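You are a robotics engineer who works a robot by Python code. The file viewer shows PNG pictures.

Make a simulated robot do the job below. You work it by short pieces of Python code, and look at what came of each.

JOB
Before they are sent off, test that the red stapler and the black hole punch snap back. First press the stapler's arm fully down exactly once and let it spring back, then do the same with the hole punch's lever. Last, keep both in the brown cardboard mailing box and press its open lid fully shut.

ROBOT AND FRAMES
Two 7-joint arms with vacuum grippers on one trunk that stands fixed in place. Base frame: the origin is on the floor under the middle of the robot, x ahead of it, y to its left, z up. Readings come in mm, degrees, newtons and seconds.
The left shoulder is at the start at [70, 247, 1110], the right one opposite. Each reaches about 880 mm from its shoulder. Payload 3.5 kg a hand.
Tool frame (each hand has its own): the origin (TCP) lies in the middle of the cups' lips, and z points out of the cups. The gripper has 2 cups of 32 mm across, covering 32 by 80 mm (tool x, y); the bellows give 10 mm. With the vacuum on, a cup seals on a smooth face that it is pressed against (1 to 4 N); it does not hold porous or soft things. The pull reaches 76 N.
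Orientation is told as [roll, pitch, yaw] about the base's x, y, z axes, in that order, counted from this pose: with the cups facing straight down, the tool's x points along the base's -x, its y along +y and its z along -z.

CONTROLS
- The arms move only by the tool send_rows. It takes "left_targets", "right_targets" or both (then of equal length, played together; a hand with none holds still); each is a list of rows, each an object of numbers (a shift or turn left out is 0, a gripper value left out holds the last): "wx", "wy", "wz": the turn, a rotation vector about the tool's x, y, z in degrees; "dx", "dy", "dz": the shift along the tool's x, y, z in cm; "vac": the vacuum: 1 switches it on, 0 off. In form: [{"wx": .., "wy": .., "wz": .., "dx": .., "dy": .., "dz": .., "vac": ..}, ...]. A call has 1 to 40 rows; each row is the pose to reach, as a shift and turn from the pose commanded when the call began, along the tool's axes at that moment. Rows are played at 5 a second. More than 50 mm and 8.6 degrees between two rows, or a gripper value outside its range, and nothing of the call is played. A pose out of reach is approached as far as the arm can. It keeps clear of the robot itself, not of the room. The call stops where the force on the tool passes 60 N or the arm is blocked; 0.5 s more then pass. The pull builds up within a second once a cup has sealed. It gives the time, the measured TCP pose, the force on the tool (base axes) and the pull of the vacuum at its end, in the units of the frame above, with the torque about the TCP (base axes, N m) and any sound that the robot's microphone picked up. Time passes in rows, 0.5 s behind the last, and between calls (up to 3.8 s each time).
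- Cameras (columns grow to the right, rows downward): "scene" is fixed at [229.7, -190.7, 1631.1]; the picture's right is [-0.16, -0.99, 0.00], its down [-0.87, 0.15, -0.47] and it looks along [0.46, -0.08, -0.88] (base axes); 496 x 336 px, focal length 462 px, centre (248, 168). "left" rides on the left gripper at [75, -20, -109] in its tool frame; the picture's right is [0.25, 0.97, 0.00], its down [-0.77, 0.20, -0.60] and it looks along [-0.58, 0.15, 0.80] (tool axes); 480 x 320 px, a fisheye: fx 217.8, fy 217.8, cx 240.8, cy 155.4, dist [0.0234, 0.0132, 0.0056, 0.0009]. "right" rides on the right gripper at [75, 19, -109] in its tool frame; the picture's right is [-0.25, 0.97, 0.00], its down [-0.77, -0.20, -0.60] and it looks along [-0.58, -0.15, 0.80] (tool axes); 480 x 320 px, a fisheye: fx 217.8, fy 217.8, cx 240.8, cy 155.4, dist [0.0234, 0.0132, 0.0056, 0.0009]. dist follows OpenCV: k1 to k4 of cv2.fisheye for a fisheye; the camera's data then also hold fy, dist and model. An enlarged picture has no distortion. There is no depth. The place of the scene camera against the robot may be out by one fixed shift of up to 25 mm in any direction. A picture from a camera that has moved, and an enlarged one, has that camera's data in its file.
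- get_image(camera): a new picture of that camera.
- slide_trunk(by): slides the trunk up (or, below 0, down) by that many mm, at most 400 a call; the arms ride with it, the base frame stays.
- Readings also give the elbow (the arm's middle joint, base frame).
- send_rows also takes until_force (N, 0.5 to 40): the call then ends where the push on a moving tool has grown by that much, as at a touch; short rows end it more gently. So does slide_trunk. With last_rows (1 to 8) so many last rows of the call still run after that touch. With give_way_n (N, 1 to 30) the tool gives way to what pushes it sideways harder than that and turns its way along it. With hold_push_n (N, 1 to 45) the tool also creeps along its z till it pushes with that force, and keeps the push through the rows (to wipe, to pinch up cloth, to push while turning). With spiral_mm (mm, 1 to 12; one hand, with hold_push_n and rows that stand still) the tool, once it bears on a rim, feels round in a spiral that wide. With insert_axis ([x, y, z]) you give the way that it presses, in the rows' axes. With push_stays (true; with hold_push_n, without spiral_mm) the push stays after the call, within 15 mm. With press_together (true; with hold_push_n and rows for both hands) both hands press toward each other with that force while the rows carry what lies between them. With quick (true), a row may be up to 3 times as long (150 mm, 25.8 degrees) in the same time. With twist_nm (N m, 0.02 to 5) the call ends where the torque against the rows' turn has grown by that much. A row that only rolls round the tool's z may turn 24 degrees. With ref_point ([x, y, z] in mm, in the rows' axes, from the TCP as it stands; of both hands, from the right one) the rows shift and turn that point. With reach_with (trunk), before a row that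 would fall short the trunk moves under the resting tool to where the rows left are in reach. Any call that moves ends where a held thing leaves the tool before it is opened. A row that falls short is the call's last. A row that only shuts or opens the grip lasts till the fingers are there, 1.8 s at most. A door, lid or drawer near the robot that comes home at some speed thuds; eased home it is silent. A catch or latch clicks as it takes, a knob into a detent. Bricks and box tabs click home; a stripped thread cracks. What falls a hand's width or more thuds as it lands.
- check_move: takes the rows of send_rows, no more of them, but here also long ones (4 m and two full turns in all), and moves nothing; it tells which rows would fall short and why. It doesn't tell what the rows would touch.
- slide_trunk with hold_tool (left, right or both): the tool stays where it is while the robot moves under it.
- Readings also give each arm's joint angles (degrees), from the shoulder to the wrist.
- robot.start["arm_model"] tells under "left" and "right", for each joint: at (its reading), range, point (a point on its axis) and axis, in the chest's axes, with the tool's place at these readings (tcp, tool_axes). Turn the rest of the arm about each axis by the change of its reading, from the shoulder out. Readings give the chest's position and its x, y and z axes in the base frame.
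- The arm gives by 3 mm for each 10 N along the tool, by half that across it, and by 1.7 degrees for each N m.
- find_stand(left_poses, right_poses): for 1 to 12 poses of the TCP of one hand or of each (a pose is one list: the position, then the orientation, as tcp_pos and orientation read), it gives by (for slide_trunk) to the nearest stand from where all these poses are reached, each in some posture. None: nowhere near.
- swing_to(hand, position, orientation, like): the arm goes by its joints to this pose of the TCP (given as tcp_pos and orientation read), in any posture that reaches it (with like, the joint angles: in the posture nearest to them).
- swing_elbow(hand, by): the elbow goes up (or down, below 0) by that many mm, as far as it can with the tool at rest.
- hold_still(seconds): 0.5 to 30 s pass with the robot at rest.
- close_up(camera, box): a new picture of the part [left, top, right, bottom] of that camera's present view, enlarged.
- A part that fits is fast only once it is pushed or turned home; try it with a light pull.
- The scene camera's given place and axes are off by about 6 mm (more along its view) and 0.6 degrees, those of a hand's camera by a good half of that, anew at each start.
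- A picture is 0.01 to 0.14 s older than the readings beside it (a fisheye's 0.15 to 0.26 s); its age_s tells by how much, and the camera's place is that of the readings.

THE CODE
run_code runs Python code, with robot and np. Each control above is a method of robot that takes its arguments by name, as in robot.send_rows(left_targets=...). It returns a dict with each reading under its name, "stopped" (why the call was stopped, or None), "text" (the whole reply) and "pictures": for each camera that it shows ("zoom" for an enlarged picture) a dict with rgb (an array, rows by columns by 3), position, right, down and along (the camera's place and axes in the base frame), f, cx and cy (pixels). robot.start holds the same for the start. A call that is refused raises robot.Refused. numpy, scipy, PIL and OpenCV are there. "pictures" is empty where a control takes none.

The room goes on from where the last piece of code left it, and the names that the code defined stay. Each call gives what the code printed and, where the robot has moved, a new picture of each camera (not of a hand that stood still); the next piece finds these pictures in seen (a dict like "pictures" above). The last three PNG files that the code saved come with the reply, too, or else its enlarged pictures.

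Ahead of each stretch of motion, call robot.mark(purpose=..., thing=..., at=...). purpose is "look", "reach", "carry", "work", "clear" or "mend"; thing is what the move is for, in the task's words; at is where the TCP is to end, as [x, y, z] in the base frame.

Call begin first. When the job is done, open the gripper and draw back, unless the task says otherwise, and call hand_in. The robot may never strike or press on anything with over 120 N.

Request:
begin()

```text
The code runs in /workdir/runs/start0.
clock: 0.0
left_tcp_pos: [529.4, -12.4, 1129.2]
left_orientation: [0.0, 0.0, -0.1]
left_ft_force: [0.3, -0.2, -0.5]
left_ft_torque: [-0.01, -0.01, -0.02]
left_pull: 0.1
left_joint angles: [147.5, -9.2, 43.5, 76.9, 43.9, -66.9, 0.3]
left_elbow: [275.1, 169.1, 1389.2]
right_tcp_pos: [345.3, -465.1, 997.3]
right_orientation: [0.0, 0.0, 0.0]
right_ft_force: [-0.2, -0.5, -0.6]
right_ft_torque: [-0.03, -0.04, 0.0]
right_pull: 0.0
right_joint angles: [165.3, 8.7, -38.9, 128.0, -3.2, -35.1, -37.7]
right_elbow: [178.4, -320.1, 1439.5]
trunk travel left (down, up): [-606.0, 234.0]
chest position: [-0.7, -0.5, 1110.5]
chest axes: [[1.0, -0.0002, -0.0001], [0.0002, 1.0, 0.0002], [0.0001, -0.0002, 1.0]]
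at 0 s; pictures: scene, right, left
```

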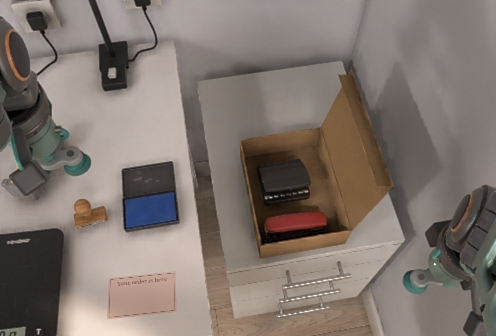

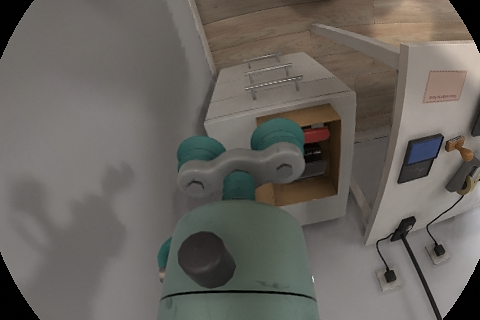

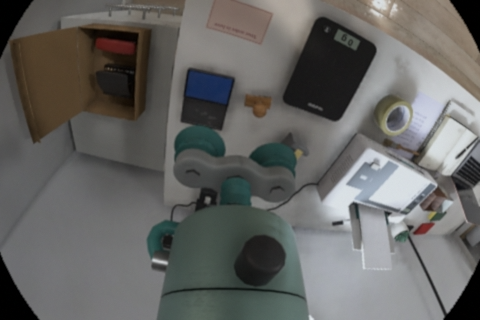

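```python
print(robot.start.keys())
for k,v in robot.start['pictures'].items():
    print(k,{a:(b if a!='rgb' else b.shape) for a,b in v.items()})
print(robot.start['arm_model'])
r=robot.close_up(camera='scene',box=[220,60,420,280])
z1=r['pictures']['zoom']
print(r['text'])
r=robot.close_up(camera='scene',box=[240,145,350,255])
z2=r['pictures']['zoom']
print({a:(b if a!='rgb' else b.shape) for a,b in z2.items()})
```

```text
dict_keys(['stopped', 'text', 'clock', 'left_tcp_pos', 'left_orientation', 'left_ft_force', 'left_ft_torque', 'left_pull', 'left_joint angles', 'left_elbow', 'right_tcp_pos', 'right_orientation', 'right_ft_force', 'right_ft_torque', 'right_pull', 'right_joint angles', 'right_elbow', 'trunk travel left (down, up)', 'chest position', 'chest axes', 'pictures', 'arm_model'])
scene {'position': array([ 229.7, -190.7, 1631.1]), 'right': array([-0.1645, -0.9864,  0.    ]), 'down': array([-0.8719,  0.1454, -0.4677]), 'along': array([ 0.4613, -0.077 , -0.8839]), 'f': 461.6, 'cx': 248.0, 'cy': 168.0, 'age_s': 0.123, 'rgb': (336, 496, 3)}
right {'position': array([ 271.6, -445.1, 1106.7]), 'right': array([0.2535, 0.9673, 0.001 ]), 'down': array([ 0.771 , -0.2026,  0.6038]), 'along': array([ 0.5842, -0.1523, -0.7972]), 'f': 217.8, 'cx': 240.8, 'cy': 155.4, 'fy': 217.8, 'dist': array([0.0234, 0.0132, 0.0056, 0.0009]), 'model': 'fisheye', 'age_s': 0.177, 'rgb': (320, 480, 3)}
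left {'position': array([ 453.1,  -30. , 1237.2]), 'right': array([-2.522e-01,  9.676e-01, -5.000e-04]), 'down': array([0.771 , 0.2012, 0.6041]), 'along': array([ 0.5847,  0.152 , -0.7969]), 'f': 217.8, 'cx': 240.8, 'cy': 155.4, 'fy': 217.8, 'dist': array([0.0234, 0.0132, 0.0056, 0.0009]), 'model': 'fisheye', 'age_s': 0.185, 'rgb': (320, 480, 3)}
{'left': {'at': [147.48, -9.19, 43.5, 76.95, 43.93, -66.88, 0.32], 'range': [[-66.0, 170.0], [-23.0, 147.0], [-147.0, 147.0], [2.0, 144.0], [-84.0, 84.0], [-115.0, 115.0], [-172.0, 172.0]], 'point': [[69.9, 174.4, 0.1], [69.9, 246.9, 0.0], [126.7, 229.8, 89.3], [276.6, 168.8, 282.4], [457.3, -10.1, 238.8], [528.8, -10.5, 208.4], [528.8, -10.6, 153.4]], 'axis': [[0.0, -1.0, 0.0002], [-0.8433, 0.0001, 0.5375], [-0.5306, 0.1596, -0.8325], [0.6428, 0.716, -0.2724], [0.3921, -0.0019, 0.9199], [-0.0064, -1.0, 0.0006], [-0.0006, 0.0006, 1.0]], 'slides': [False, False, False, False, False, False, False], 'tcp': [528.9, -10.6, 18.4], 'tool_axes': [[-1.0, 0.0008, -0.0006], [0.0008, 1.0, -0.0006], [0.0006, -0.0006, -1.0]]}, 'right': {'at': [165.29, 8.73, -38.87, 127.97, -3.16, -35.12, -37.75], 'range': [[-66.0, 170.0], [-23.0, 147.0], [-147.0, 147.0], [2.0, 144.0], [-84.0, 84.0], [-115.0, 115.0], [-172.0, 172.0]], 'point': [[69.9, -174.0, 0.1], [69.9, -246.5, 0.1], [96.7, -262.8, 102.6], [182.1, -320.0, 332.7], [309.8, -436.9, 141.5], [345.2, -464.3, 78.0], [345.2, -464.3, 23.0]], 'axis': [[0.0, -1.0, 0.0002], [0.9673, 0.0, -0.2537], [0.2508, -0.1516, 0.9561], [0.637, 0.7695, -0.0451], [-0.6461, 0.5012, -0.5756], [-0.6129, -0.7902, 0.0], [0.0003, -0.0002, -1.0]], 'slides': [False, False, False, False, False, False, False], 'tcp': [345.2, -464.3, -112.0], 'tool_axes': [[-1.0, 0.0008, -0.0003], [0.0008, 1.0, -0.0002], [0.0003, -0.0002, -1.0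]]}}
1.53 times; it has an f, cx and cy of its own
{'position': array([ 229.7, -190.7, 1631.1]), 'right': array([-0.1645, -0.9864,  0.    ]), 'down': array([-0.8719,  0.1454, -0.4677]), 'along': array([ 0.4613, -0.077 , -0.8839]), 'f': 1409.9, 'cx': 104.4, 'cy': 70.3, 'age_s': 0.123, 'rgb': (336, 496, 3)}
at 0 s; pictures: 002_zoom.png, 003_zoom.png
```

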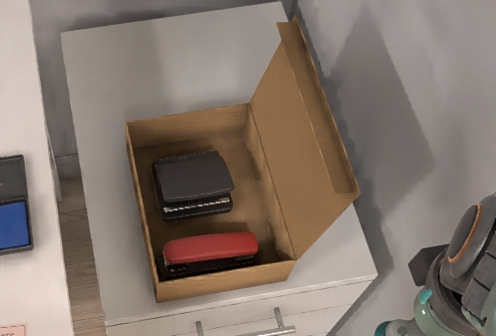

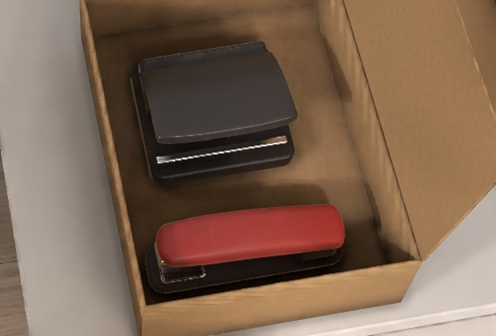

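```python
from PIL import Image
def save(p,name,s=2):
    im=Image.fromarray(p['rgb']); im=im.resize((im.width*s,im.height*s),Image.LANCZOS); im.save(name)
r=robot.close_up(camera='left',box=[0,0,190,160]); zl=r['pictures']['zoom']; print(r['text'])
r=robot.close_up(camera='right',box=[230,85,370,225]); zr=r['pictures']['zoom']; print(r['text'])
for z in (z1,zl,zr): print({a:(b if a!='rgb' else b.shape) for a,b in z.items()})
save(z1,'a.png');save(zl,'b.png');save(zr,'c.png')
```

```text
1.01 times; it has an f, cx and cy of its own
2.94 times; it has an f, cx and cy of its own
{'position': array([ 229.7, -190.7, 1631.1]), 'right': array([-0.1645, -0.9864,  0.    ]), 'down': array([-0.8719,  0.1454, -0.4677]), 'along': array([ 0.4613, -0.077 , -0.8839]), 'f': 705.0, 'cx': 138.0, 'cy': 164.9, 'age_s': 0.123, 'rgb': (336, 496, 3)}
{'position': array([ 453.1,  -30. , 1237.2]), 'right': array([-2.522e-01,  9.676e-01, -5.000e-04]), 'down': array([0.771 , 0.2012, 0.6041]), 'along': array([ 0.5847,  0.152 , -0.7969]), 'f': 220.3, 'cx': 472.4, 'cy': 472.4, 'age_s': 0.185, 'rgb': (480, 480, 3)}
{'position': array([ 271.6, -445.1, 1106.7]), 'right': array([0.2535, 0.9673, 0.001 ]), 'down': array([ 0.771 , -0.2026,  0.6038]), 'along': array([ 0.5842, -0.1523, -0.7972]), 'f': 641.4, 'cx': 34.7, 'cy': 241.3, 'age_s': 0.177, 'rgb': (480, 480, 3)}
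at 0 s; pictures: a.png, b.png, c.png
```

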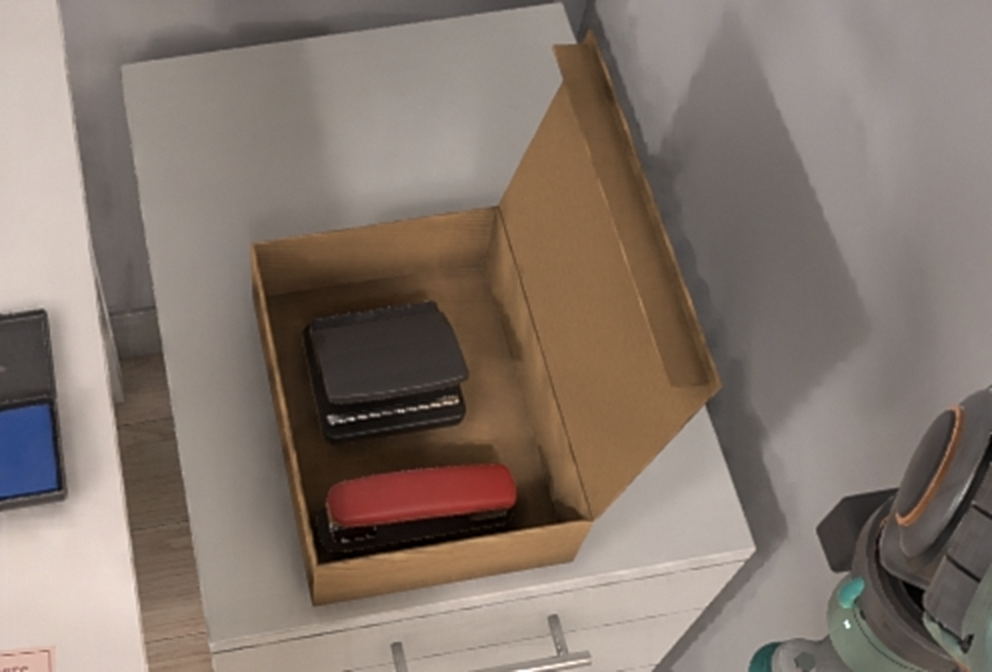

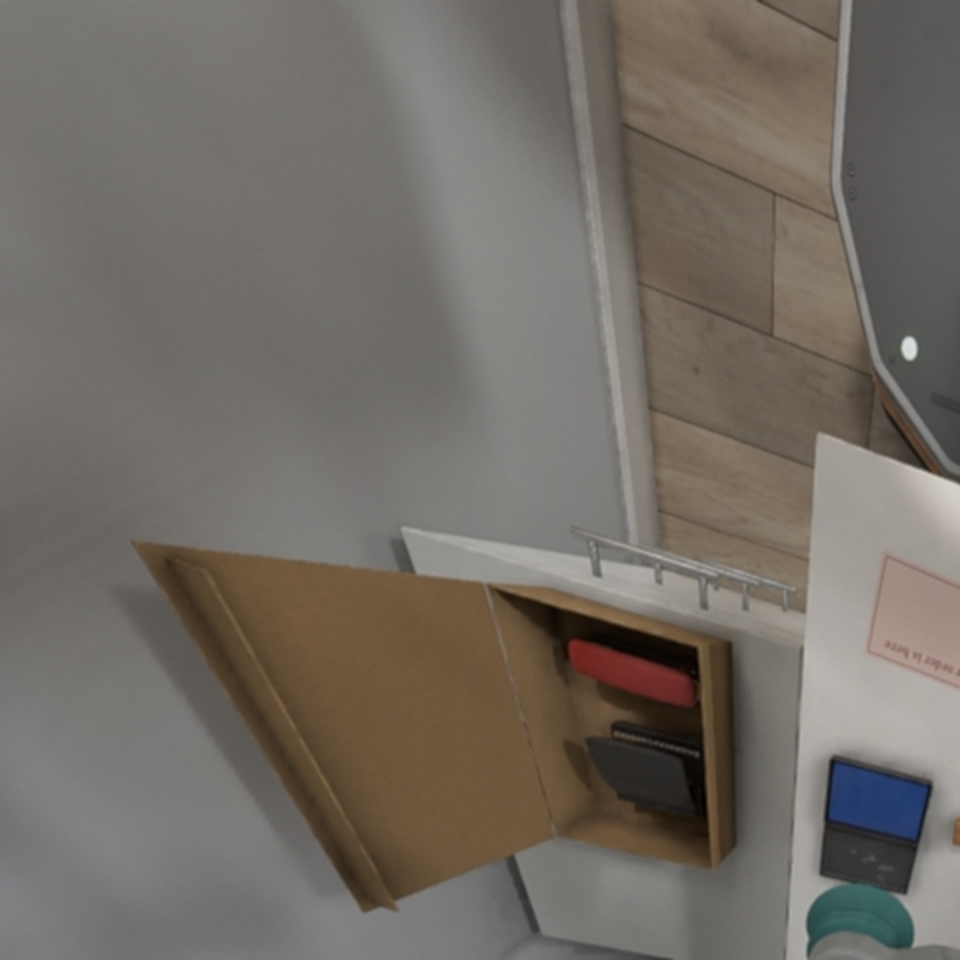

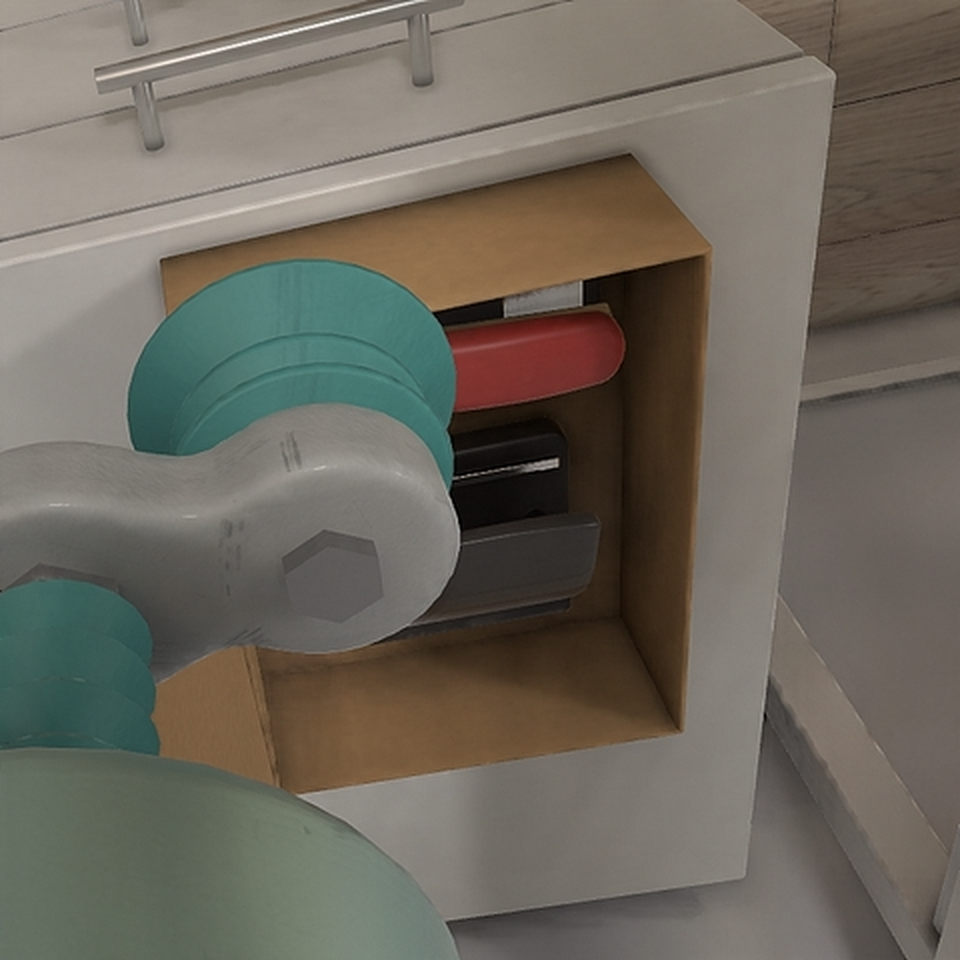

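```python
import cv2
def ray(p,uv,s=1):
    u=(uv[0]+0.5)/s-0.5; v=(uv[1]+0.5)/s-0.5
    if p.get('model')=='fisheye':
        K=np.array([[p['f'],0,p['cx']],[0,p['fy'],p['cy']],[0,0,1.]])
        x,y=cv2.fisheye.undistortPoints(np.array([[[u,v]]],float),K,np.array(p['dist']))[0,0]
    else:
        x=(u-p['cx'])/p['f']; y=(v-p['cy'])/p['f']
    d=x*p['right']+y*p['down']+p['along']
    return np.array(p['position']),d/np.linalg.norm(d)
def tri(rays):
    A=np.zeros((3,3));b=np.zeros(3)
    for o,d in rays:
        M=np.eye(3)-np.outer(d,d);A+=M;b+=M@o
    X=np.linalg.solve(A,b)
    return X,[round(float(np.linalg.norm(np.cross(X-o,d))),1) for o,d in rays]
def onz(p,uv,z,s=1):
    o,d=ray(p,uv,s); return o+d*(z-o[2])/d[2]
def proj(p,X,s=1):
    X=np.array(X,float)-p['position']
    c=np.array([X@p['right'],X@p['down'],X@p['along']])
    if p.get('model')=='fisheye':
        r=np.hypot(c[0],c[1]);th=np.arctan2(r,c[2]);k=p['dist']
        td=th*(1+k[0]*th**2+k[1]*th**4+k[2]*th**6+k[3]*th**8)
        u=p['cx']+p['f']*td*c[0]/r; v=p['cy']+p['fy']*td*c[1]/r
    else:
        u=p['cx']+p['f']*c[0]/c[2]; v=p['cy']+p['f']*c[1]/c[2]
    return np.array([(u+.5)*s-.5,(v+.5)*s-.5])
pts={'rimNL':[(313,567),(712,641),(711,246)],
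'rimFL':[(252,245),(713,868),(683,733)],
'rimFR':[(499,206),(555,835),(282,795)],
'rimNR':[(592,521),(485,583),None],
'botNL':[(313,604),(731,642),(631,154)],
'botNR':[(574,561),None,(161,260)],
'lidN':[(722,386),(132,541),None],
'lidF':[(591,32),(363,911),None],
'flapN':[(671,386),(207,571),None],
'flapF':[(553,46),(399,910),None],
'cabNL':[(211,642),(802,648),(835,75)],
'cabNR':[(755,546),(402,528),None],
'cabFL':[(122,66),None,(745,878)]}
for k,v in pts.items():
    X,e=tri([ray(p,uv,2) for p,uv in zip((z1,zl,zr),v) if uv])
    print(k,X.round(1),e)
r=robot.close_up(camera='left',box=[85,28,150,108]); zl2=r['pictures']['zoom']; print(r['text'])
r=robot.close_up(camera='scene',box=[255,200,337,256]); z3=r['pictures']['zoom']; print(r['text'])
r=robot.close_up(camera='scene',box=[245,152,327,208]); z4=r['pictures']['zoom']; print(r['text'])
def saveg(p,name,s=2,g=0.6):
    a=(255*(p['rgb']/255.)**g).astype(np.uint8)
    im=Image.fromarray(a); im=im.resize((im.width*s,im.height*s),Image.LANCZOS); im.save(name)
saveg(zl2,'a.png');saveg(z3,'b.png');saveg(z4,'c.png')
```

```text
rimNL [ 542.  -267.1  668.2] [2.3, 3.3, 3.5]
rimFL [ 810.5 -271.6  677.8] [5.9, 3.4, 3.0]
rimFR [ 811.6 -471.7  677.7] [3.5, 4.5, 2.2]
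rimNR [ 542.6 -472.6  675.8] [3.7, 3.7]
botNL [ 541.7 -271.1  591.1] [4.9, 5.8, 1.1]
botNR [ 535.5 -472.2  597.6] [0.3, 0.3]
lidN [ 542.6 -509.5  880.6] [1.0, 1.0]
lidF [ 805.6 -500.2  889.9] [0.6, 0.6]
flapN [ 549.3 -481.4  876.3] [1.0, 1.0]
flapF [ 801.8 -474.1  884.5] [0.2, 0.2]
cabNL [ 527.3 -189.8  588.4] [5.7, 4.8, 1.3]
cabNR [ 530.7 -619.8  580.6] [1.9, 1.9]
cabFL [1078.2 -190.6  586.3] [6.3, 6.3]
3.95 times; it has an f, cx and cy of its own
6.00 times; it has an f, cx and cy of its own
6.00 times; it has an f, cx and cy of its own
at 0 s; pictures: a.png, b.png, c.png
```

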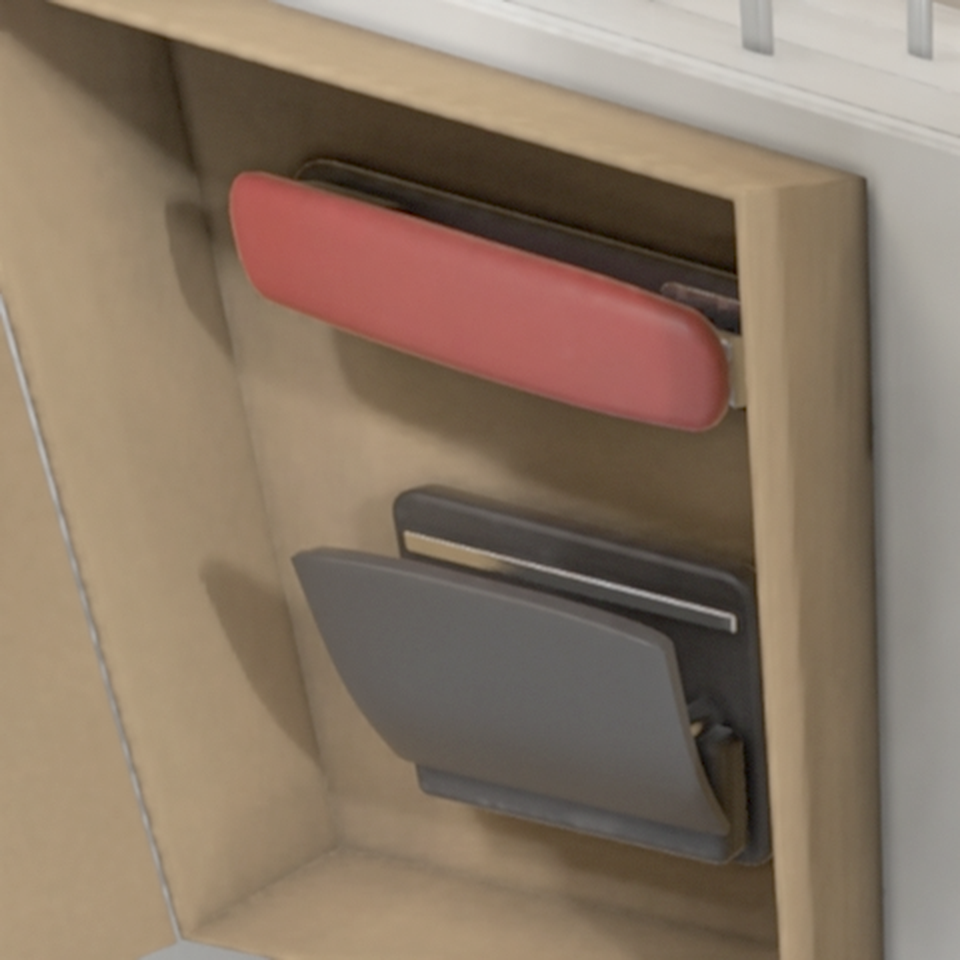

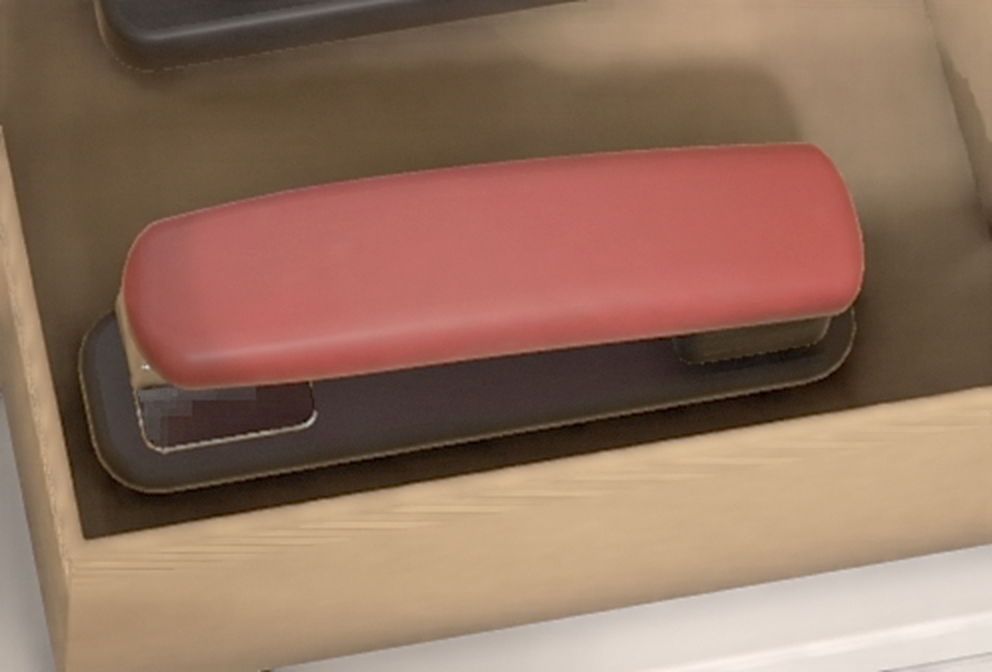

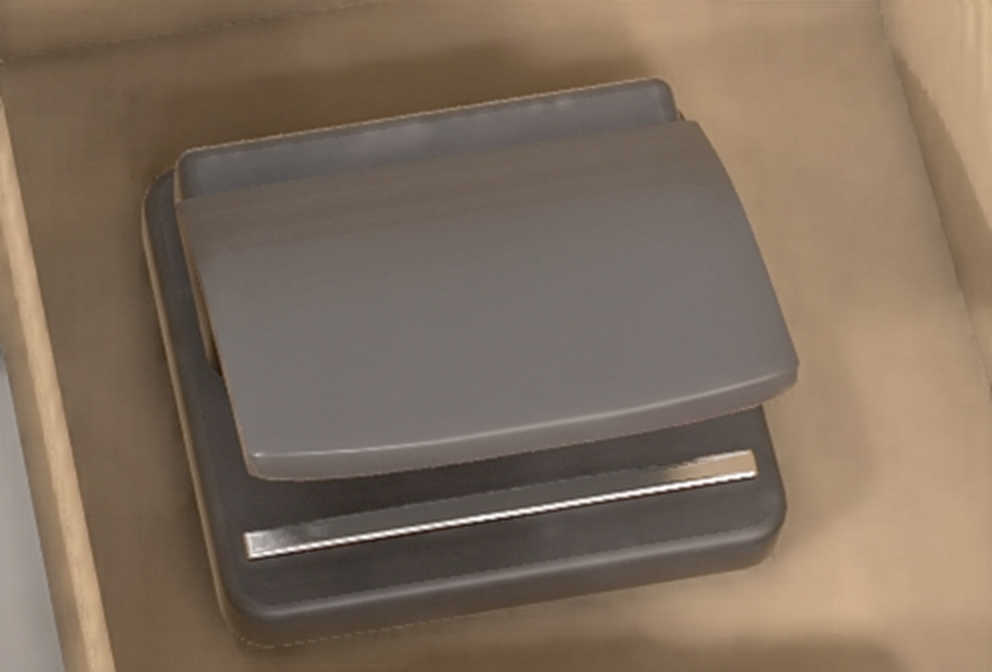

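```python
r=robot.close_up(camera='right',box=[290,118,350,178]); zr2=r['pictures']['zoom']; print(r['text'])
r=robot.close_up(camera='scene',box=[0,60,180,220]); z5=r['pictures']['zoom']; print(r['text'])
r=robot.close_up(camera='scene',box=[330,180,496,336]); z6=r['pictures']['zoom']; print(r['text'])
saveg(zr2,'a.png');saveg(z5,'b.png');saveg(z6,'c.png')
```

```text
6.90 times; it has an f, cx and cy of its own
2.10 times; it has an f, cx and cy of its own
2.15 times; it has an f, cx and cy of its own
at 0 s; pictures: a.png, b.png, c.png
```

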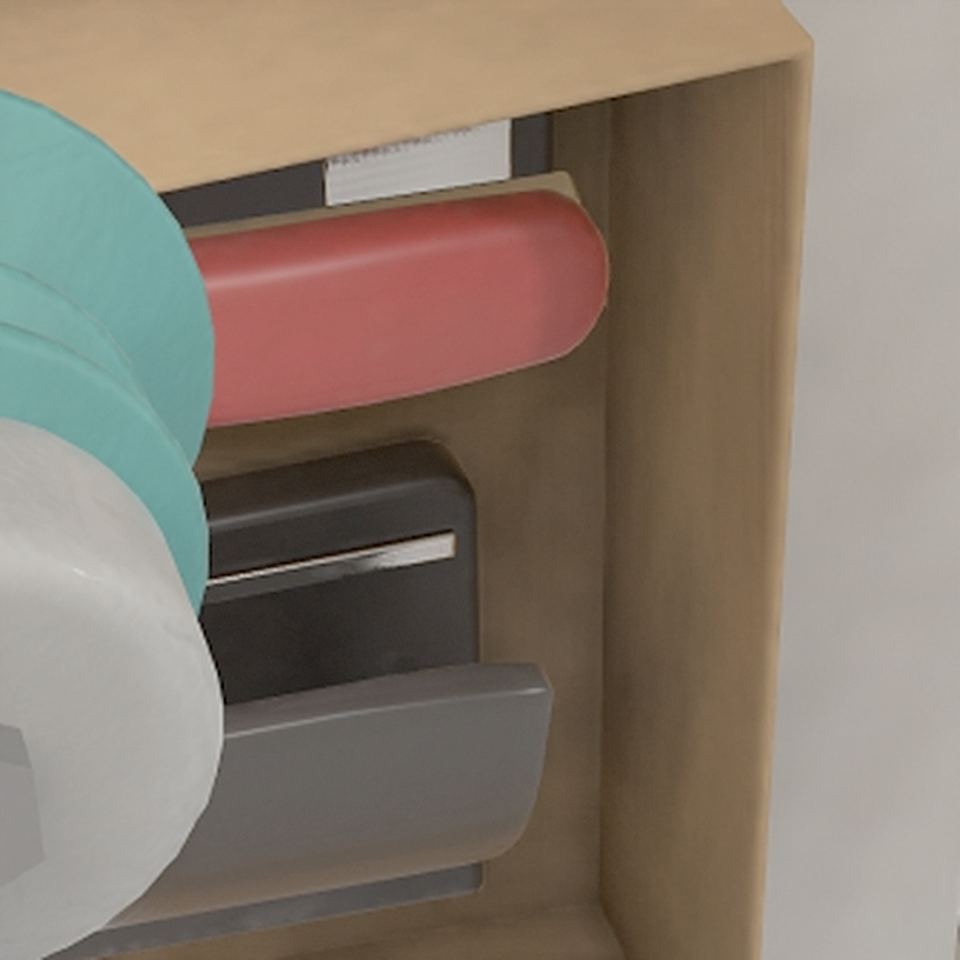

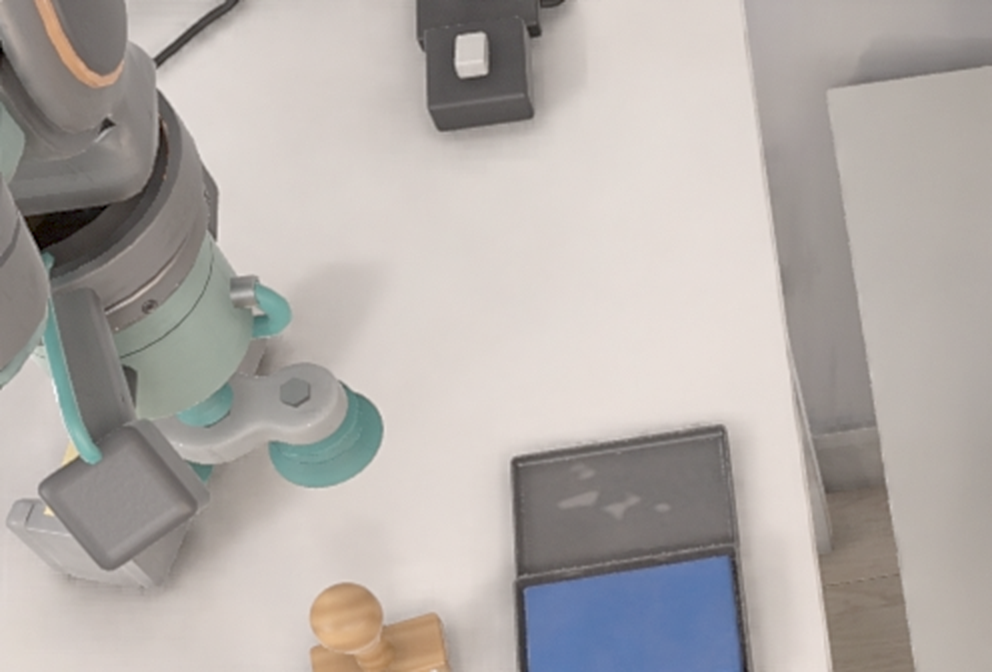

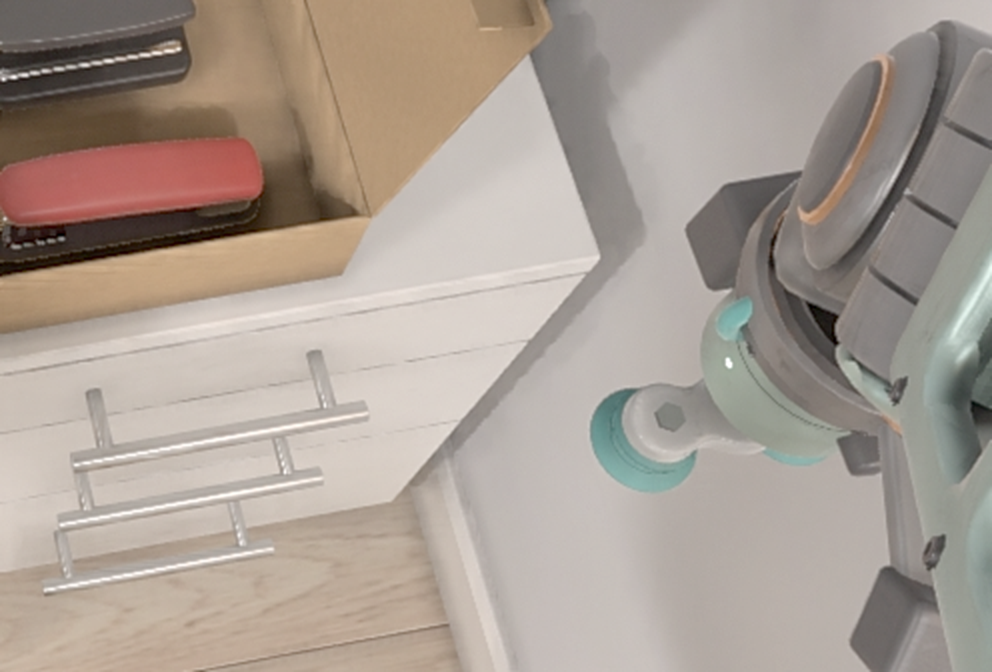

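```python
from scipy.optimize import least_squares
from scipy.spatial.transform import Rotation as Rot
obs=[] # (name, camkey, pic, uv, scale)
for k,v in pts.items():
    for ck,p,uv in zip('slr',(z1,zl,zr),v):
        if uv: obs.append((k,ck,p,uv,2))
more={'barLn':[('s',z4,(250,558)),('l',zl2,(735,616)),('r',zr2,(453,532))],
'barLf':[('s',z4,(245,534)),('l',zl2,(735,632)),('r',zr2,(454,556))],
'barRn':[('s',z4,(757,475)),('l',zl2,(404,532))],
'levNL':[('s',z4,(254,456)),('l',zl2,(664,647)),('r',zr2,(545,689))],
'levNR':[('s',z4,(797,363)),('l',zl2,(294,558))],
'levFL':[('s',z4,(180,204)),('l',zl2,(728,835))],
'levFR':[('s',z4,(695,121)),('l',zl2,(408,762))],
'blkFL':[('s',z4,(183,152)),('l',zl2,(728,862)),('r',zr2,(482,890))],
'anvNR':[('s',z3,(318,425)),('l',zl2,(662,281))],
'magNL':[('s',z3,(134,388)),('l',zl2,(744,337)),('r',zr2,(569,171))],
'noseTip':[('s',z3,(127,315)),('l',zl2,(729,378)),('r',zr2,(607,262))],
'tail':[('s',z3,(856,222)),('l',zl2,(236,240))],
'cupL':[('s',z5,(326,432))],'cupR':[('s',z6,(644,440))]}
for k,v in more.items():
    for ck,p,uv in v: obs.append((k,ck,p,uv,2))
known={'cupL':np.array([529.4,-36.4,1129.2]),'cupR':np.array([345.3,-441.1,997.3])}
def adj(p,c):
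    R=Rot.from_rotvec(np.radians(c[3:])).as_matrix()
    q=dict(p); q['position']=p['position']+c[:3]
    for a in('right','down','along'): q[a]=R@p[a]
    return q
names=sorted({o[0] for o in obs}-set(known))
X0=[tri([ray(o[2],o[3],o[4]) for o in obs if o[0]==n])[0] for n in names]
def res(x):
    C={k:x[6*i:6*i+6] for i,k in enumerate('slr')}
    P=dict(zip(names,x[18:].reshape(-1,3))); P.update(known)
    r=[]
    for n,ck,p,uv,s in obs:
        o,d=ray(adj(p,C[ck]),uv,s)
        r+=list(np.cross(P[n]-o,d)/1.2)
    r+=list(C['s'][:3]/12)+list(C['s'][3:]/0.45)
    for k in 'lr': r+=list(C[k][:3]/2.2)+list(C[k][3:]/0.25)
    # level constraints
    for a,b in [('rimNL','rimFL'),('rimFL','rimFR'),('rimFR','rimNR'),('lidN','lidF'),('cabNL','cabFL'),('cabNL','cabNR'),('botNL','botNR'),('botNL','cabNL'),('levNL','levNR')]:
        r.append((P[a][2]-P[b][2])/1.5)
    return np.array(r)
sol=least_squares(res,np.r_[np.zeros(18),np.ravel(X0)],loss='soft_l1')
C={k:sol.x[6*i:6*i+6] for i,k in enumerate('slr')}
P=dict(zip(names,sol.x[18:].reshape(-1,3)))
for k in C: print(k,C[k].round(2))
for n in names: print(n,P[n].round(1),tri([ray(adj(o[2],C[o[1]]),o[3],o[4]) for o in obs if o[0]==n])[1])
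```

```text
s [ -5.55  -5.45 -14.03   0.31  -0.73  -0.55]
l [-1.5  -0.82 -0.41 -0.03  0.54 -0.05]
r [-0.51  0.18 -0.32 -0.1  -0.02  0.32]
anvNR [ 579.6 -329.   606.5] [0.5, 0.5]
barLf [ 679.1 -310.3  616.3] [0.7, 0.4, 0.3]
barLn [ 673.9 -310.2  615.4] [0.5, 0.5, 0.0]
barRn [ 673.3 -413.3  616.8] [0.5, 0.5]
blkFL [ 756.7 -311.6  633.3] [0.6, 0.9, 0.6]
botNL [ 538.5 -271.7  594.8] [0.8, 0.7, 1.3]
botNR [ 537.2 -472.1  594.8] [0.4, 0.4]
cabFL [1071.9 -193.9  593.7] [0.0, 0.0]
cabNL [ 523.8 -191.3  594.1] [1.3, 1.0, 0.3]
cabNR [ 523.7 -610.4  594. ] [1.3, 1.3]
flapF [ 801.3 -480.7  877.1] [0.6, 0.6]
flapN [ 544.3 -480.9  877. ] [0.1, 0.1]
levFL [ 744.7 -309.2  634.7] [0.4, 0.4]
levFR [ 746.9 -416.5  631.3] [0.6, 0.6]
levNL [ 670.6 -308.9  668.9] [0.4, 0.4, 0.7]
levNR [ 671.2 -415.1  669. ] [0.1, 0.1]
lidF [ 805.2 -507.   882.3] [0.0, 0.0]
lidN [ 537.3 -508.   882.1] [0.4, 0.4]
magNL [ 582.9 -293.1  633.8] [0.4, 0.7, 0.4]
noseTip [ 591.9 -292.1  649.8] [0.8, 0.5, 0.4]
rimFL [ 804.8 -272.8  680.8] [0.8, 1.6, 1.3]
rimFR [ 804.5 -470.7  681.4] [1.1, 0.6, 1.1]
rimNL [ 536.7 -270.2  680.1] [4.4, 7.2, 3.0]
rimNR [ 537.4 -469.8  681.6] [0.5, 0.5]
tail [ 593.2 -434.8  635.2] [1.9, 1.9]
at 0 s; pictures: none, as the robot has not moved
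```

```python
S=lambda p:adj(p,C['s']); L=lambda p:adj(p,C['l']); Rr=lambda p:adj(p,C['r'])
print('skirt',onz(S(z6),(412,490),0,2),onz(S(z6),(492,672),0,2),onz(L(zl),(612,10),0,2),onz(L(zl),(660,540),0,2))
s0=robot.start['pictures']['scene'];l0=robot.start['pictures']['left'];r0=robot.start['pictures']['right']
print('inkpad corner',tri([ray(S(s0),(179,222)),ray(L(l0),(188,68)),ray(Rr(r0),(409,141))]))
print('stamp knob',tri([ray(S(s0),(82,207)),ray(L(l0),(259,110)),ray(Rr(r0),(467,155))]))
print('table corner',tri([ray(L(zl),(818,433),2),ray(Rr(r0),(401,43))]))
# stapler silhouettes
def red_mask(p):
    a=p['rgb'].astype(float); return (a[...,0]>1.9*a[...,1])&(a[...,0]>50)&(a[...,1]<1.25*a[...,2])
views=[S(z3),L(zl2),Rr(zr2)]
masks=[cv2.morphologyEx(red_mask(p).astype(np.uint8),cv2.MORPH_CLOSE,np.ones((15,15),np.uint8)) for p in views]
for y in range(-295,-436,-10):
    out=[]
    for p,m in zip(views,masks):
        xs=np.arange(550,640,0.25); ins=[]
        for x in xs:
            u,v=proj(p,[x,y,650]).round().astype(int)
            ins.append(0<=u<m.shape[1] and 0<=v<m.shape[0] and m[v,u]>0)
        ins=np.array(ins); out.append((xs[ins].min(),xs[ins].max()) if ins.any() else None)
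    print(y,[None if o is None else (float(o[0]),float(o[1])) for o in out])
poses=[[593,-336,700,0,0,0],[593,-336,610,0,0,0],[685,-362,610,0,0,0],[671,-560,860,0,0,0],[671,-560,920,0,0,0],[671,-320,670,0,0,0]]
print(robot.find_stand(right_poses=poses)['text'])
```

```text
skirt [ 534.55164084 -637.57500846    0.        ] [ 389.50008106 -657.95643275    0.        ] [ -75.23793047 -632.59497193    0.        ] [ 474.7616997  -634.73406031    0.        ]
inkpad corner (array([ 591.8841792 , -114.9601557 ,  750.56826401]), [1.4, 1.9, 1.7])
stamp knob (array([632.33858864,  58.90230763, 807.43305799]), [1.9, 1.5, 0.4])
table corner (array([ 364.85577774, -153.80900267,  727.5134349 ]), [0.5, 0.5])
-295 [(588.25, 597.75), None, (586.25, 605.5)]
-305 [(577.75, 608.75), (576.0, 609.5), (579.5, 610.0)]
-315 [(575.5, 609.25), (575.0, 609.75), (575.5, 611.0)]
-325 [(574.25, 610.0), (574.0, 610.75), (573.25, 611.5)]
-335 [(572.75, 610.25), (573.75, 611.25), (572.0, 611.25)]
-345 [(572.25, 610.0), (573.25, 610.5), (572.25, 611.0)]
-355 [(571.5, 609.5), (573.25, 609.75), (570.5, 610.25)]
-365 [(571.0, 609.0), (573.5, 609.25), None]
-375 [(570.75, 608.0), (573.0, 608.0), None]
-385 [(570.25, 606.5), (573.25, 607.0), None]
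-395 [(570.75, 605.75), (573.5, 605.75), None]
-405 [(571.0, 603.75), (574.0, 604.75), None]
-415 [(570.5, 602.0), (573.75, 603.25), None]
-425 [(570.25, 601.0), (583.0, 590.75), None]
-435 [None, None, None]
by: None
at 0 s; pictures: scene
```

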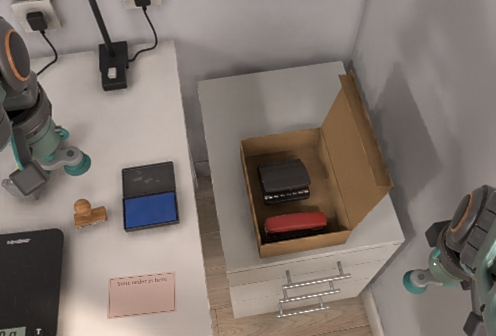

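```python
for p in poses+[[600,-560,860,0,0,0],[570,-560,860,0,0,0],[600,-560,860,0,-15,0],[640,-550,860,0,-20,0],[620,-545,860,0,0,90],[620,-545,860,0,0,-90]]:
    print(p,robot.find_stand(right_poses=[p])['text'])
```

```text
[593, -336, 700, 0, 0, 0] by: -100.0
[593, -336, 610, 0, 0, 0] by: -200.0
[685, -362, 610, 0, 0, 0] by: -300.0
[671, -560, 860, 0, 0, 0] by: None
[671, -560, 920, 0, 0, 0] by: None
[671, -320, 670, 0, 0, 0] by: -200.0
[600, -560, 860, 0, 0, 0] by: 0.0
[570, -560, 860, 0, 0, 0] by: 0.0
[600, -560, 860, 0, -15, 0] by: 0.0
[640, -550, 860, 0, -20, 0] by: 0.0
[620, -545, 860, 0, 0, 90] by: 0.0
[620, -545, 860, 0, 0, -90] by: 0.0
at 0 s; pictures: scene
```

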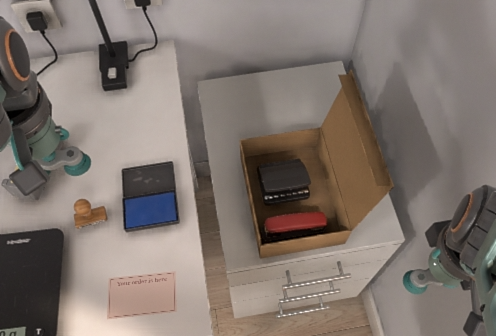

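```python
R0=np.diag([-1.,1,-1])
def Rof(o): return Rot.from_euler('xyz',o,degrees=True).as_matrix()@R0
cmd={'p':np.array(robot.start['right_tcp_pos'],float),'R':Rof(robot.start['right_orientation'])}
def rows_for(poses,base=None,vac=None):
    b=base or cmd; out=[]
    for p,R in poses:
        d=b['R'].T@(np.array(p,float)-b['p'])/10
        w=np.degrees(Rot.from_matrix(b['R'].T@R).as_rotvec())
        r=dict(dx=float(d[0]),dy=float(d[1]),dz=float(d[2]),wx=float(w[0]),wy=float(w[1]),wz=float(w[2]))
        if vac is not None: r['vac']=vac
        out.append(r)
    return out
for p in poses+[[620,-555,860,0,0,0]]:
    print(p,robot.check_move(right_targets=rows_for([(p[:3],Rof(p[3:]))]))['text'])
```

```text
[593, -336, 700, 0, 0, 0] every row is in reach
[593, -336, 610, 0, 0, 0] every row is in reach
[685, -362, 610, 0, 0, 0] right hand would fall short: row 1 (row 1: the arm is stretched; short by 5.0 mm and 0.0 degrees; the last pose is in reach with the trunk moved by -50.0 mm; with reach_with the robot looks for a place from which the rows are in reach)
[671, -560, 860, 0, 0, 0] every row is in reach
[671, -560, 920, 0, 0, 0] every row is in reach
[671, -320, 670, 0, 0, 0] every row is in reach
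[620, -555, 860, 0, 0, 0] every row is in reach
at 0 s; pictures: scene
```

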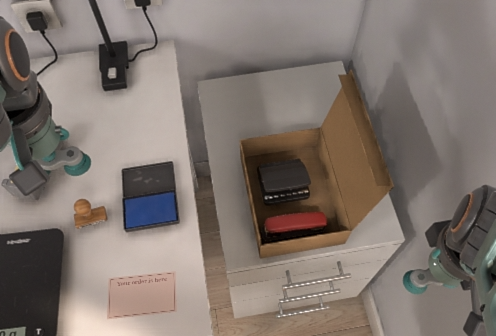

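```python
from scipy.spatial.transform import Slerp
from scipy.special import comb
def bez(ctrl,Rend,n,base=None,ease=True):
    b=base or cmd
    c=np.array([b['p']]+[np.array(x,float) for x in ctrl]); m=len(c)-1
    t=np.linspace(0,1,400)
    B=sum(comb(m,i)*((1-t)**(m-i)*t**i)[:,None]*c[i] for i in range(m+1))
    s=np.r_[0,np.cumsum(np.linalg.norm(np.diff(B,axis=0),axis=1))]; s/=s[-1]
    u=np.arange(1,n+1)/n
    if ease: u=0.35*u+0.65*(0.5-0.5*np.cos(np.pi*u))
    u=np.clip(u,0,1)
    sl=Slerp([0,1],Rot.from_matrix([b['R'],Rend]))
    return [(np.array([np.interp(x,s,B[:,k]) for k in range(3)]),sl(x).as_matrix()) for x in u]
def show(r):
    print({k:r[k] for k in r if k.startswith('right') or k in('stopped','clock','chest position') or 'sound' in k})
def go(poses,vac=None,**kw):
    r=robot.send_rows(right_targets=rows_for(poses,vac=vac),**kw)
    if r['stopped'] is None: cmd['p'],cmd['R']=np.array(poses[-1][0],float),poses[-1][1]
    else: cmd['p'],cmd['R']=np.array(r['right_tcp_pos'],float),Rof(r['right_orientation'])
    show(r); return r
robot.mark(purpose='reach',thing="red stapler's arm",at=[592.5,-337,706])
r=robot.slide_trunk(by=-170); print(r['text'])
cmd['p']=np.array(r['right_tcp_pos'],float)
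Rs=Rof([-15,0,0])
path=bez([[470,-360,820],[592.5,-337,790],[592.5,-337,706]],Rs,11)
c=robot.check_move(right_targets=rows_for(path));print(c['text'])
if r['stopped'] is None and 'every row' in c['text']:
    r=go(path); print(r['text'])
```

```text
clock: 2.6
left_tcp_pos: [528.4, -11.8, 958.4]
left_orientation: [0.0, 0.0, -0.1]
left_ft_force: [-0.3, 0.8, 0.6]
left_ft_torque: [0.02, 0.01, 0.0]
left_pull: 0.1
left_joint angles: [147.5, -9.2, 43.7, 76.9, 44.3, -66.9, 0.0]
left_elbow: [274.8, 168.4, 1221.1]
right_tcp_pos: [344.4, -464.4, 829.8]
right_orientation: [0.0, 0.0, 0.0]
right_ft_force: [0.9, 0.0, -0.4]
right_ft_torque: [0.02, 0.0, -0.01]
right_pull: 0.0
right_joint angles: [165.4, 8.7, -38.9, 128.0, -3.1, -35.2, -37.8]
right_elbow: [180.2, -321.9, 1274.4]
trunk travel left (down, up): [-436.0, 404.0]
chest position: [-1.1, -0.1, 940.2]
chest axes: [[1.0, 0.0, -0.0001], [0.0, 1.0, 0.0001], [0.0001, -0.0001, 1.0]]
every row is in reach
{'stopped': None, 'clock': 5.3, 'right_tcp_pos': [594.7, -337.9, 704.4], 'right_orientation': [-15.0, 0.1, -0.1], 'right_ft_force': [0.4, 0.2, 0.2], 'right_ft_torque': [0.0, -0.02, -0.01], 'right_pull': 0.0, 'right_joint angles': [127.0, -6.0, -12.4, 91.2, 1.9, -36.0, -3.8], 'right_elbow': [373.1, -216.8, 1131.6], "right joints allow a turn about the tool's z of": [210.0, -150.0], 'chest position': [-1.0, -0.1, 940.2]}
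clock: 5.3
left_tcp_pos: [528.6, -11.7, 958.0]
left_orientation: [0.0, 0.0, -0.1]
left_ft_force: [0.0, -0.1, -0.8]
left_ft_torque: [0.03, 0.02, -0.01]
left_pull: 0.0
left_joint angles: [147.4, -9.1, 43.7, 76.9, 44.3, -66.8, 0.1]
left_elbow: [274.8, 168.4, 1221.1]
right_tcp_pos: [594.7, -337.9, 704.4]
right_orientation: [-15.0, 0.1, -0.1]
right_ft_force: [0.4, 0.2, 0.2]
right_ft_torque: [0.0, -0.02, -0.01]
right_pull: 0.0
right_joint angles: [127.0, -6.0, -12.4, 91.2, 1.9, -36.0, -3.8]
right_elbow: [373.1, -216.8, 1131.6]
right joints allow a turn about the tool's z of: [210.0, -150.0]
trunk travel left (down, up): [-436.0, 404.0]
chest position: [-1.0, -0.1, 940.2]
chest axes: [[1.0, 0.0, -0.0002], [0.0, 1.0, 0.0001], [0.0002, -0.0001, 1.0]]
at 5 s; pictures: scene, right, left
```

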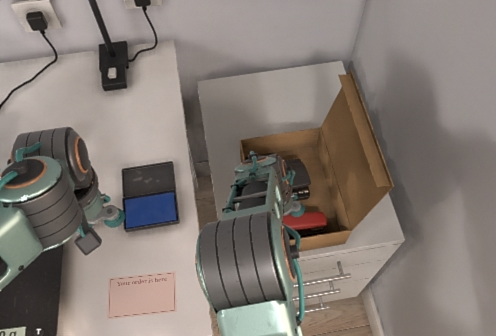

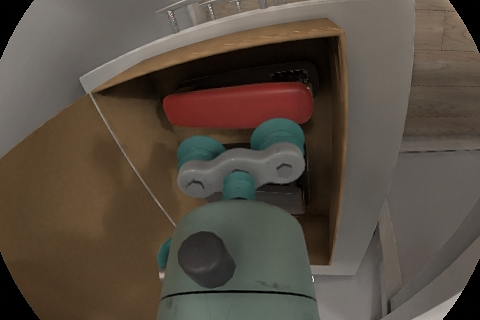

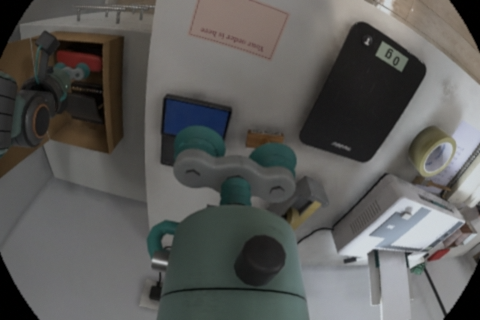

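```python
h1=dict(seen)
r=robot.close_up(camera='right',box=[155,10,355,170]); zr3=r['pictures']['zoom']; print(r['text'])
r=robot.close_up(camera='left',box=[40,25,130,125]); zl3=r['pictures']['zoom']; print(r['text'])
def over(p,name,points,s=2,g=0.6):
    a=(255*(p['rgb']/255.)**g).astype(np.uint8)
    a=cv2.resize(a,None,fx=s,fy=s,interpolation=cv2.INTER_CUBIC)
    for n,X in points.items():
        u,v=proj(p,X,s)
        if 0<=u<a.shape[1] and 0<=v<a.shape[0]:
            cv2.circle(a,(int(u),int(v)),3,(0,255,0),-1); cv2.putText(a,n,(int(u)+4,int(v)-4),0,0.4,(255,255,0),1)
    Image.fromarray(a).save(name)
Q=dict(P);Q['aim']=[592.5,-314,655]
over(Rr(zr3),'a.png',Q);over(L(zl3),'b.png',Q)
```

```text
1.90 times; it has an f, cx and cy of its own
2.46 times; it has an f, cx and cy of its own
at 5 s; pictures: a.png, b.png
```

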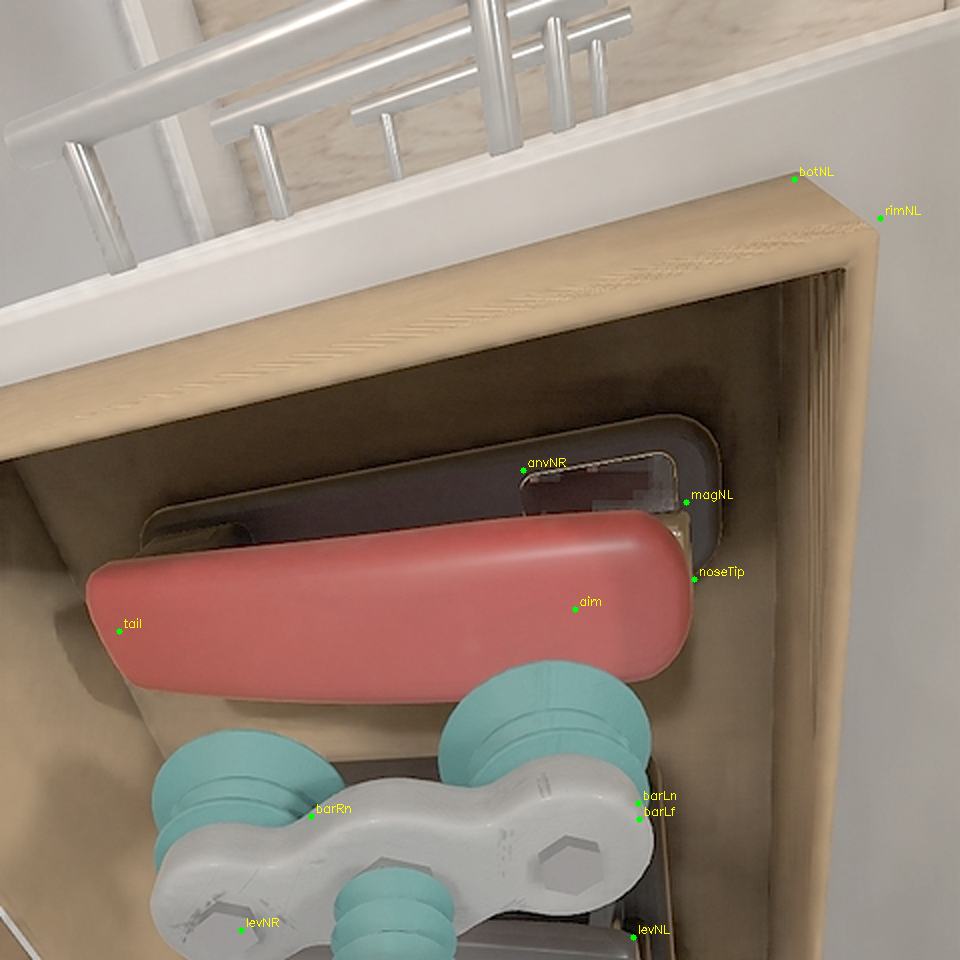

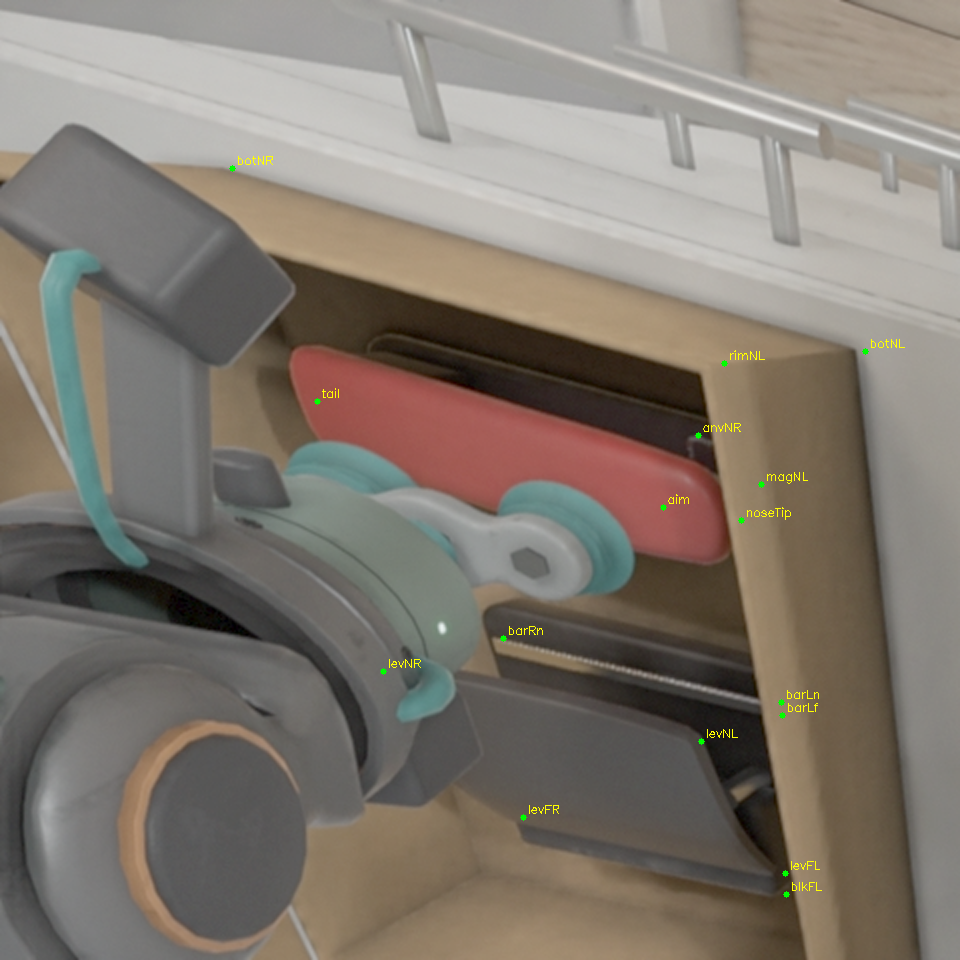

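```python
cmd['p']=np.array([594.7,-337.9,704.4])
robot.mark(purpose='reach',thing="red stapler's arm",at=[593.5,-337,660])
path=[([593.5,-337,z],Rs) for z in (699,694,689,684,679,674,670,667,664,662,660,658,656,654,652)]
r=go(path,until_force=2.5)
print(r['text'][:200])
```

```text
{'stopped': "stopped in row 15 (right hand): the force on the tool changed by as much as was asked; the commanded pose now lies on the row's line, as far along as the tool got", 'clock': 9.1, 'right_tcp_pos': [592.4, -336.8, 655.2], 'right_orientation': [-15.0, 0.0, -0.1], 'right_ft_force': [-0.5, 0.2, 2.0], 'right_ft_torque': [0.01, -0.01, -0.01], 'right_pull': 0.1, 'right_joint angles': [121.0, -5.4, -11.8, 89.7, 2.5, -31.6, -2.6], 'right_elbow': [392.8, -219.6, 1100.8], "right joints allow a turn about the tool's z of": [210.0, -170.0], 'chest position': [-1.2, -0.0, 940.2]}
clock: 9.1
left_tcp_pos: [528.4, -11.7, 958.0]
left_orientation: [0.0, 0.0, -0.1]
left_ft_force: [-0.1, -1.3, -0.1]
left_ft_torque: [0.0, 0.01, 0.02]
left_pull: 0.0
left_joint angles: [147.4, -9.2, 43
at 9 s; pictures: scene, right
```

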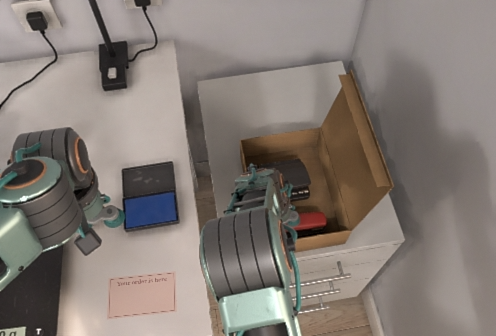

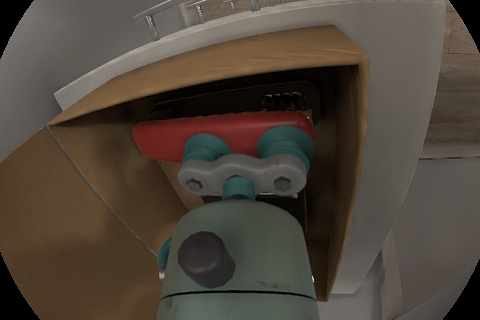

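```python
r=robot.close_up(camera='right',box=[220,60,350,190]); zr4=r['pictures']['zoom']
r=robot.close_up(camera='left',box=[60,35,125,100]); zl4=r['pictures']['zoom']
over(Rr(zr4),'a.png',Q);over(L(zl4),'b.png',Q)
```

```text
at 9 s; pictures: a.png, b.png
```

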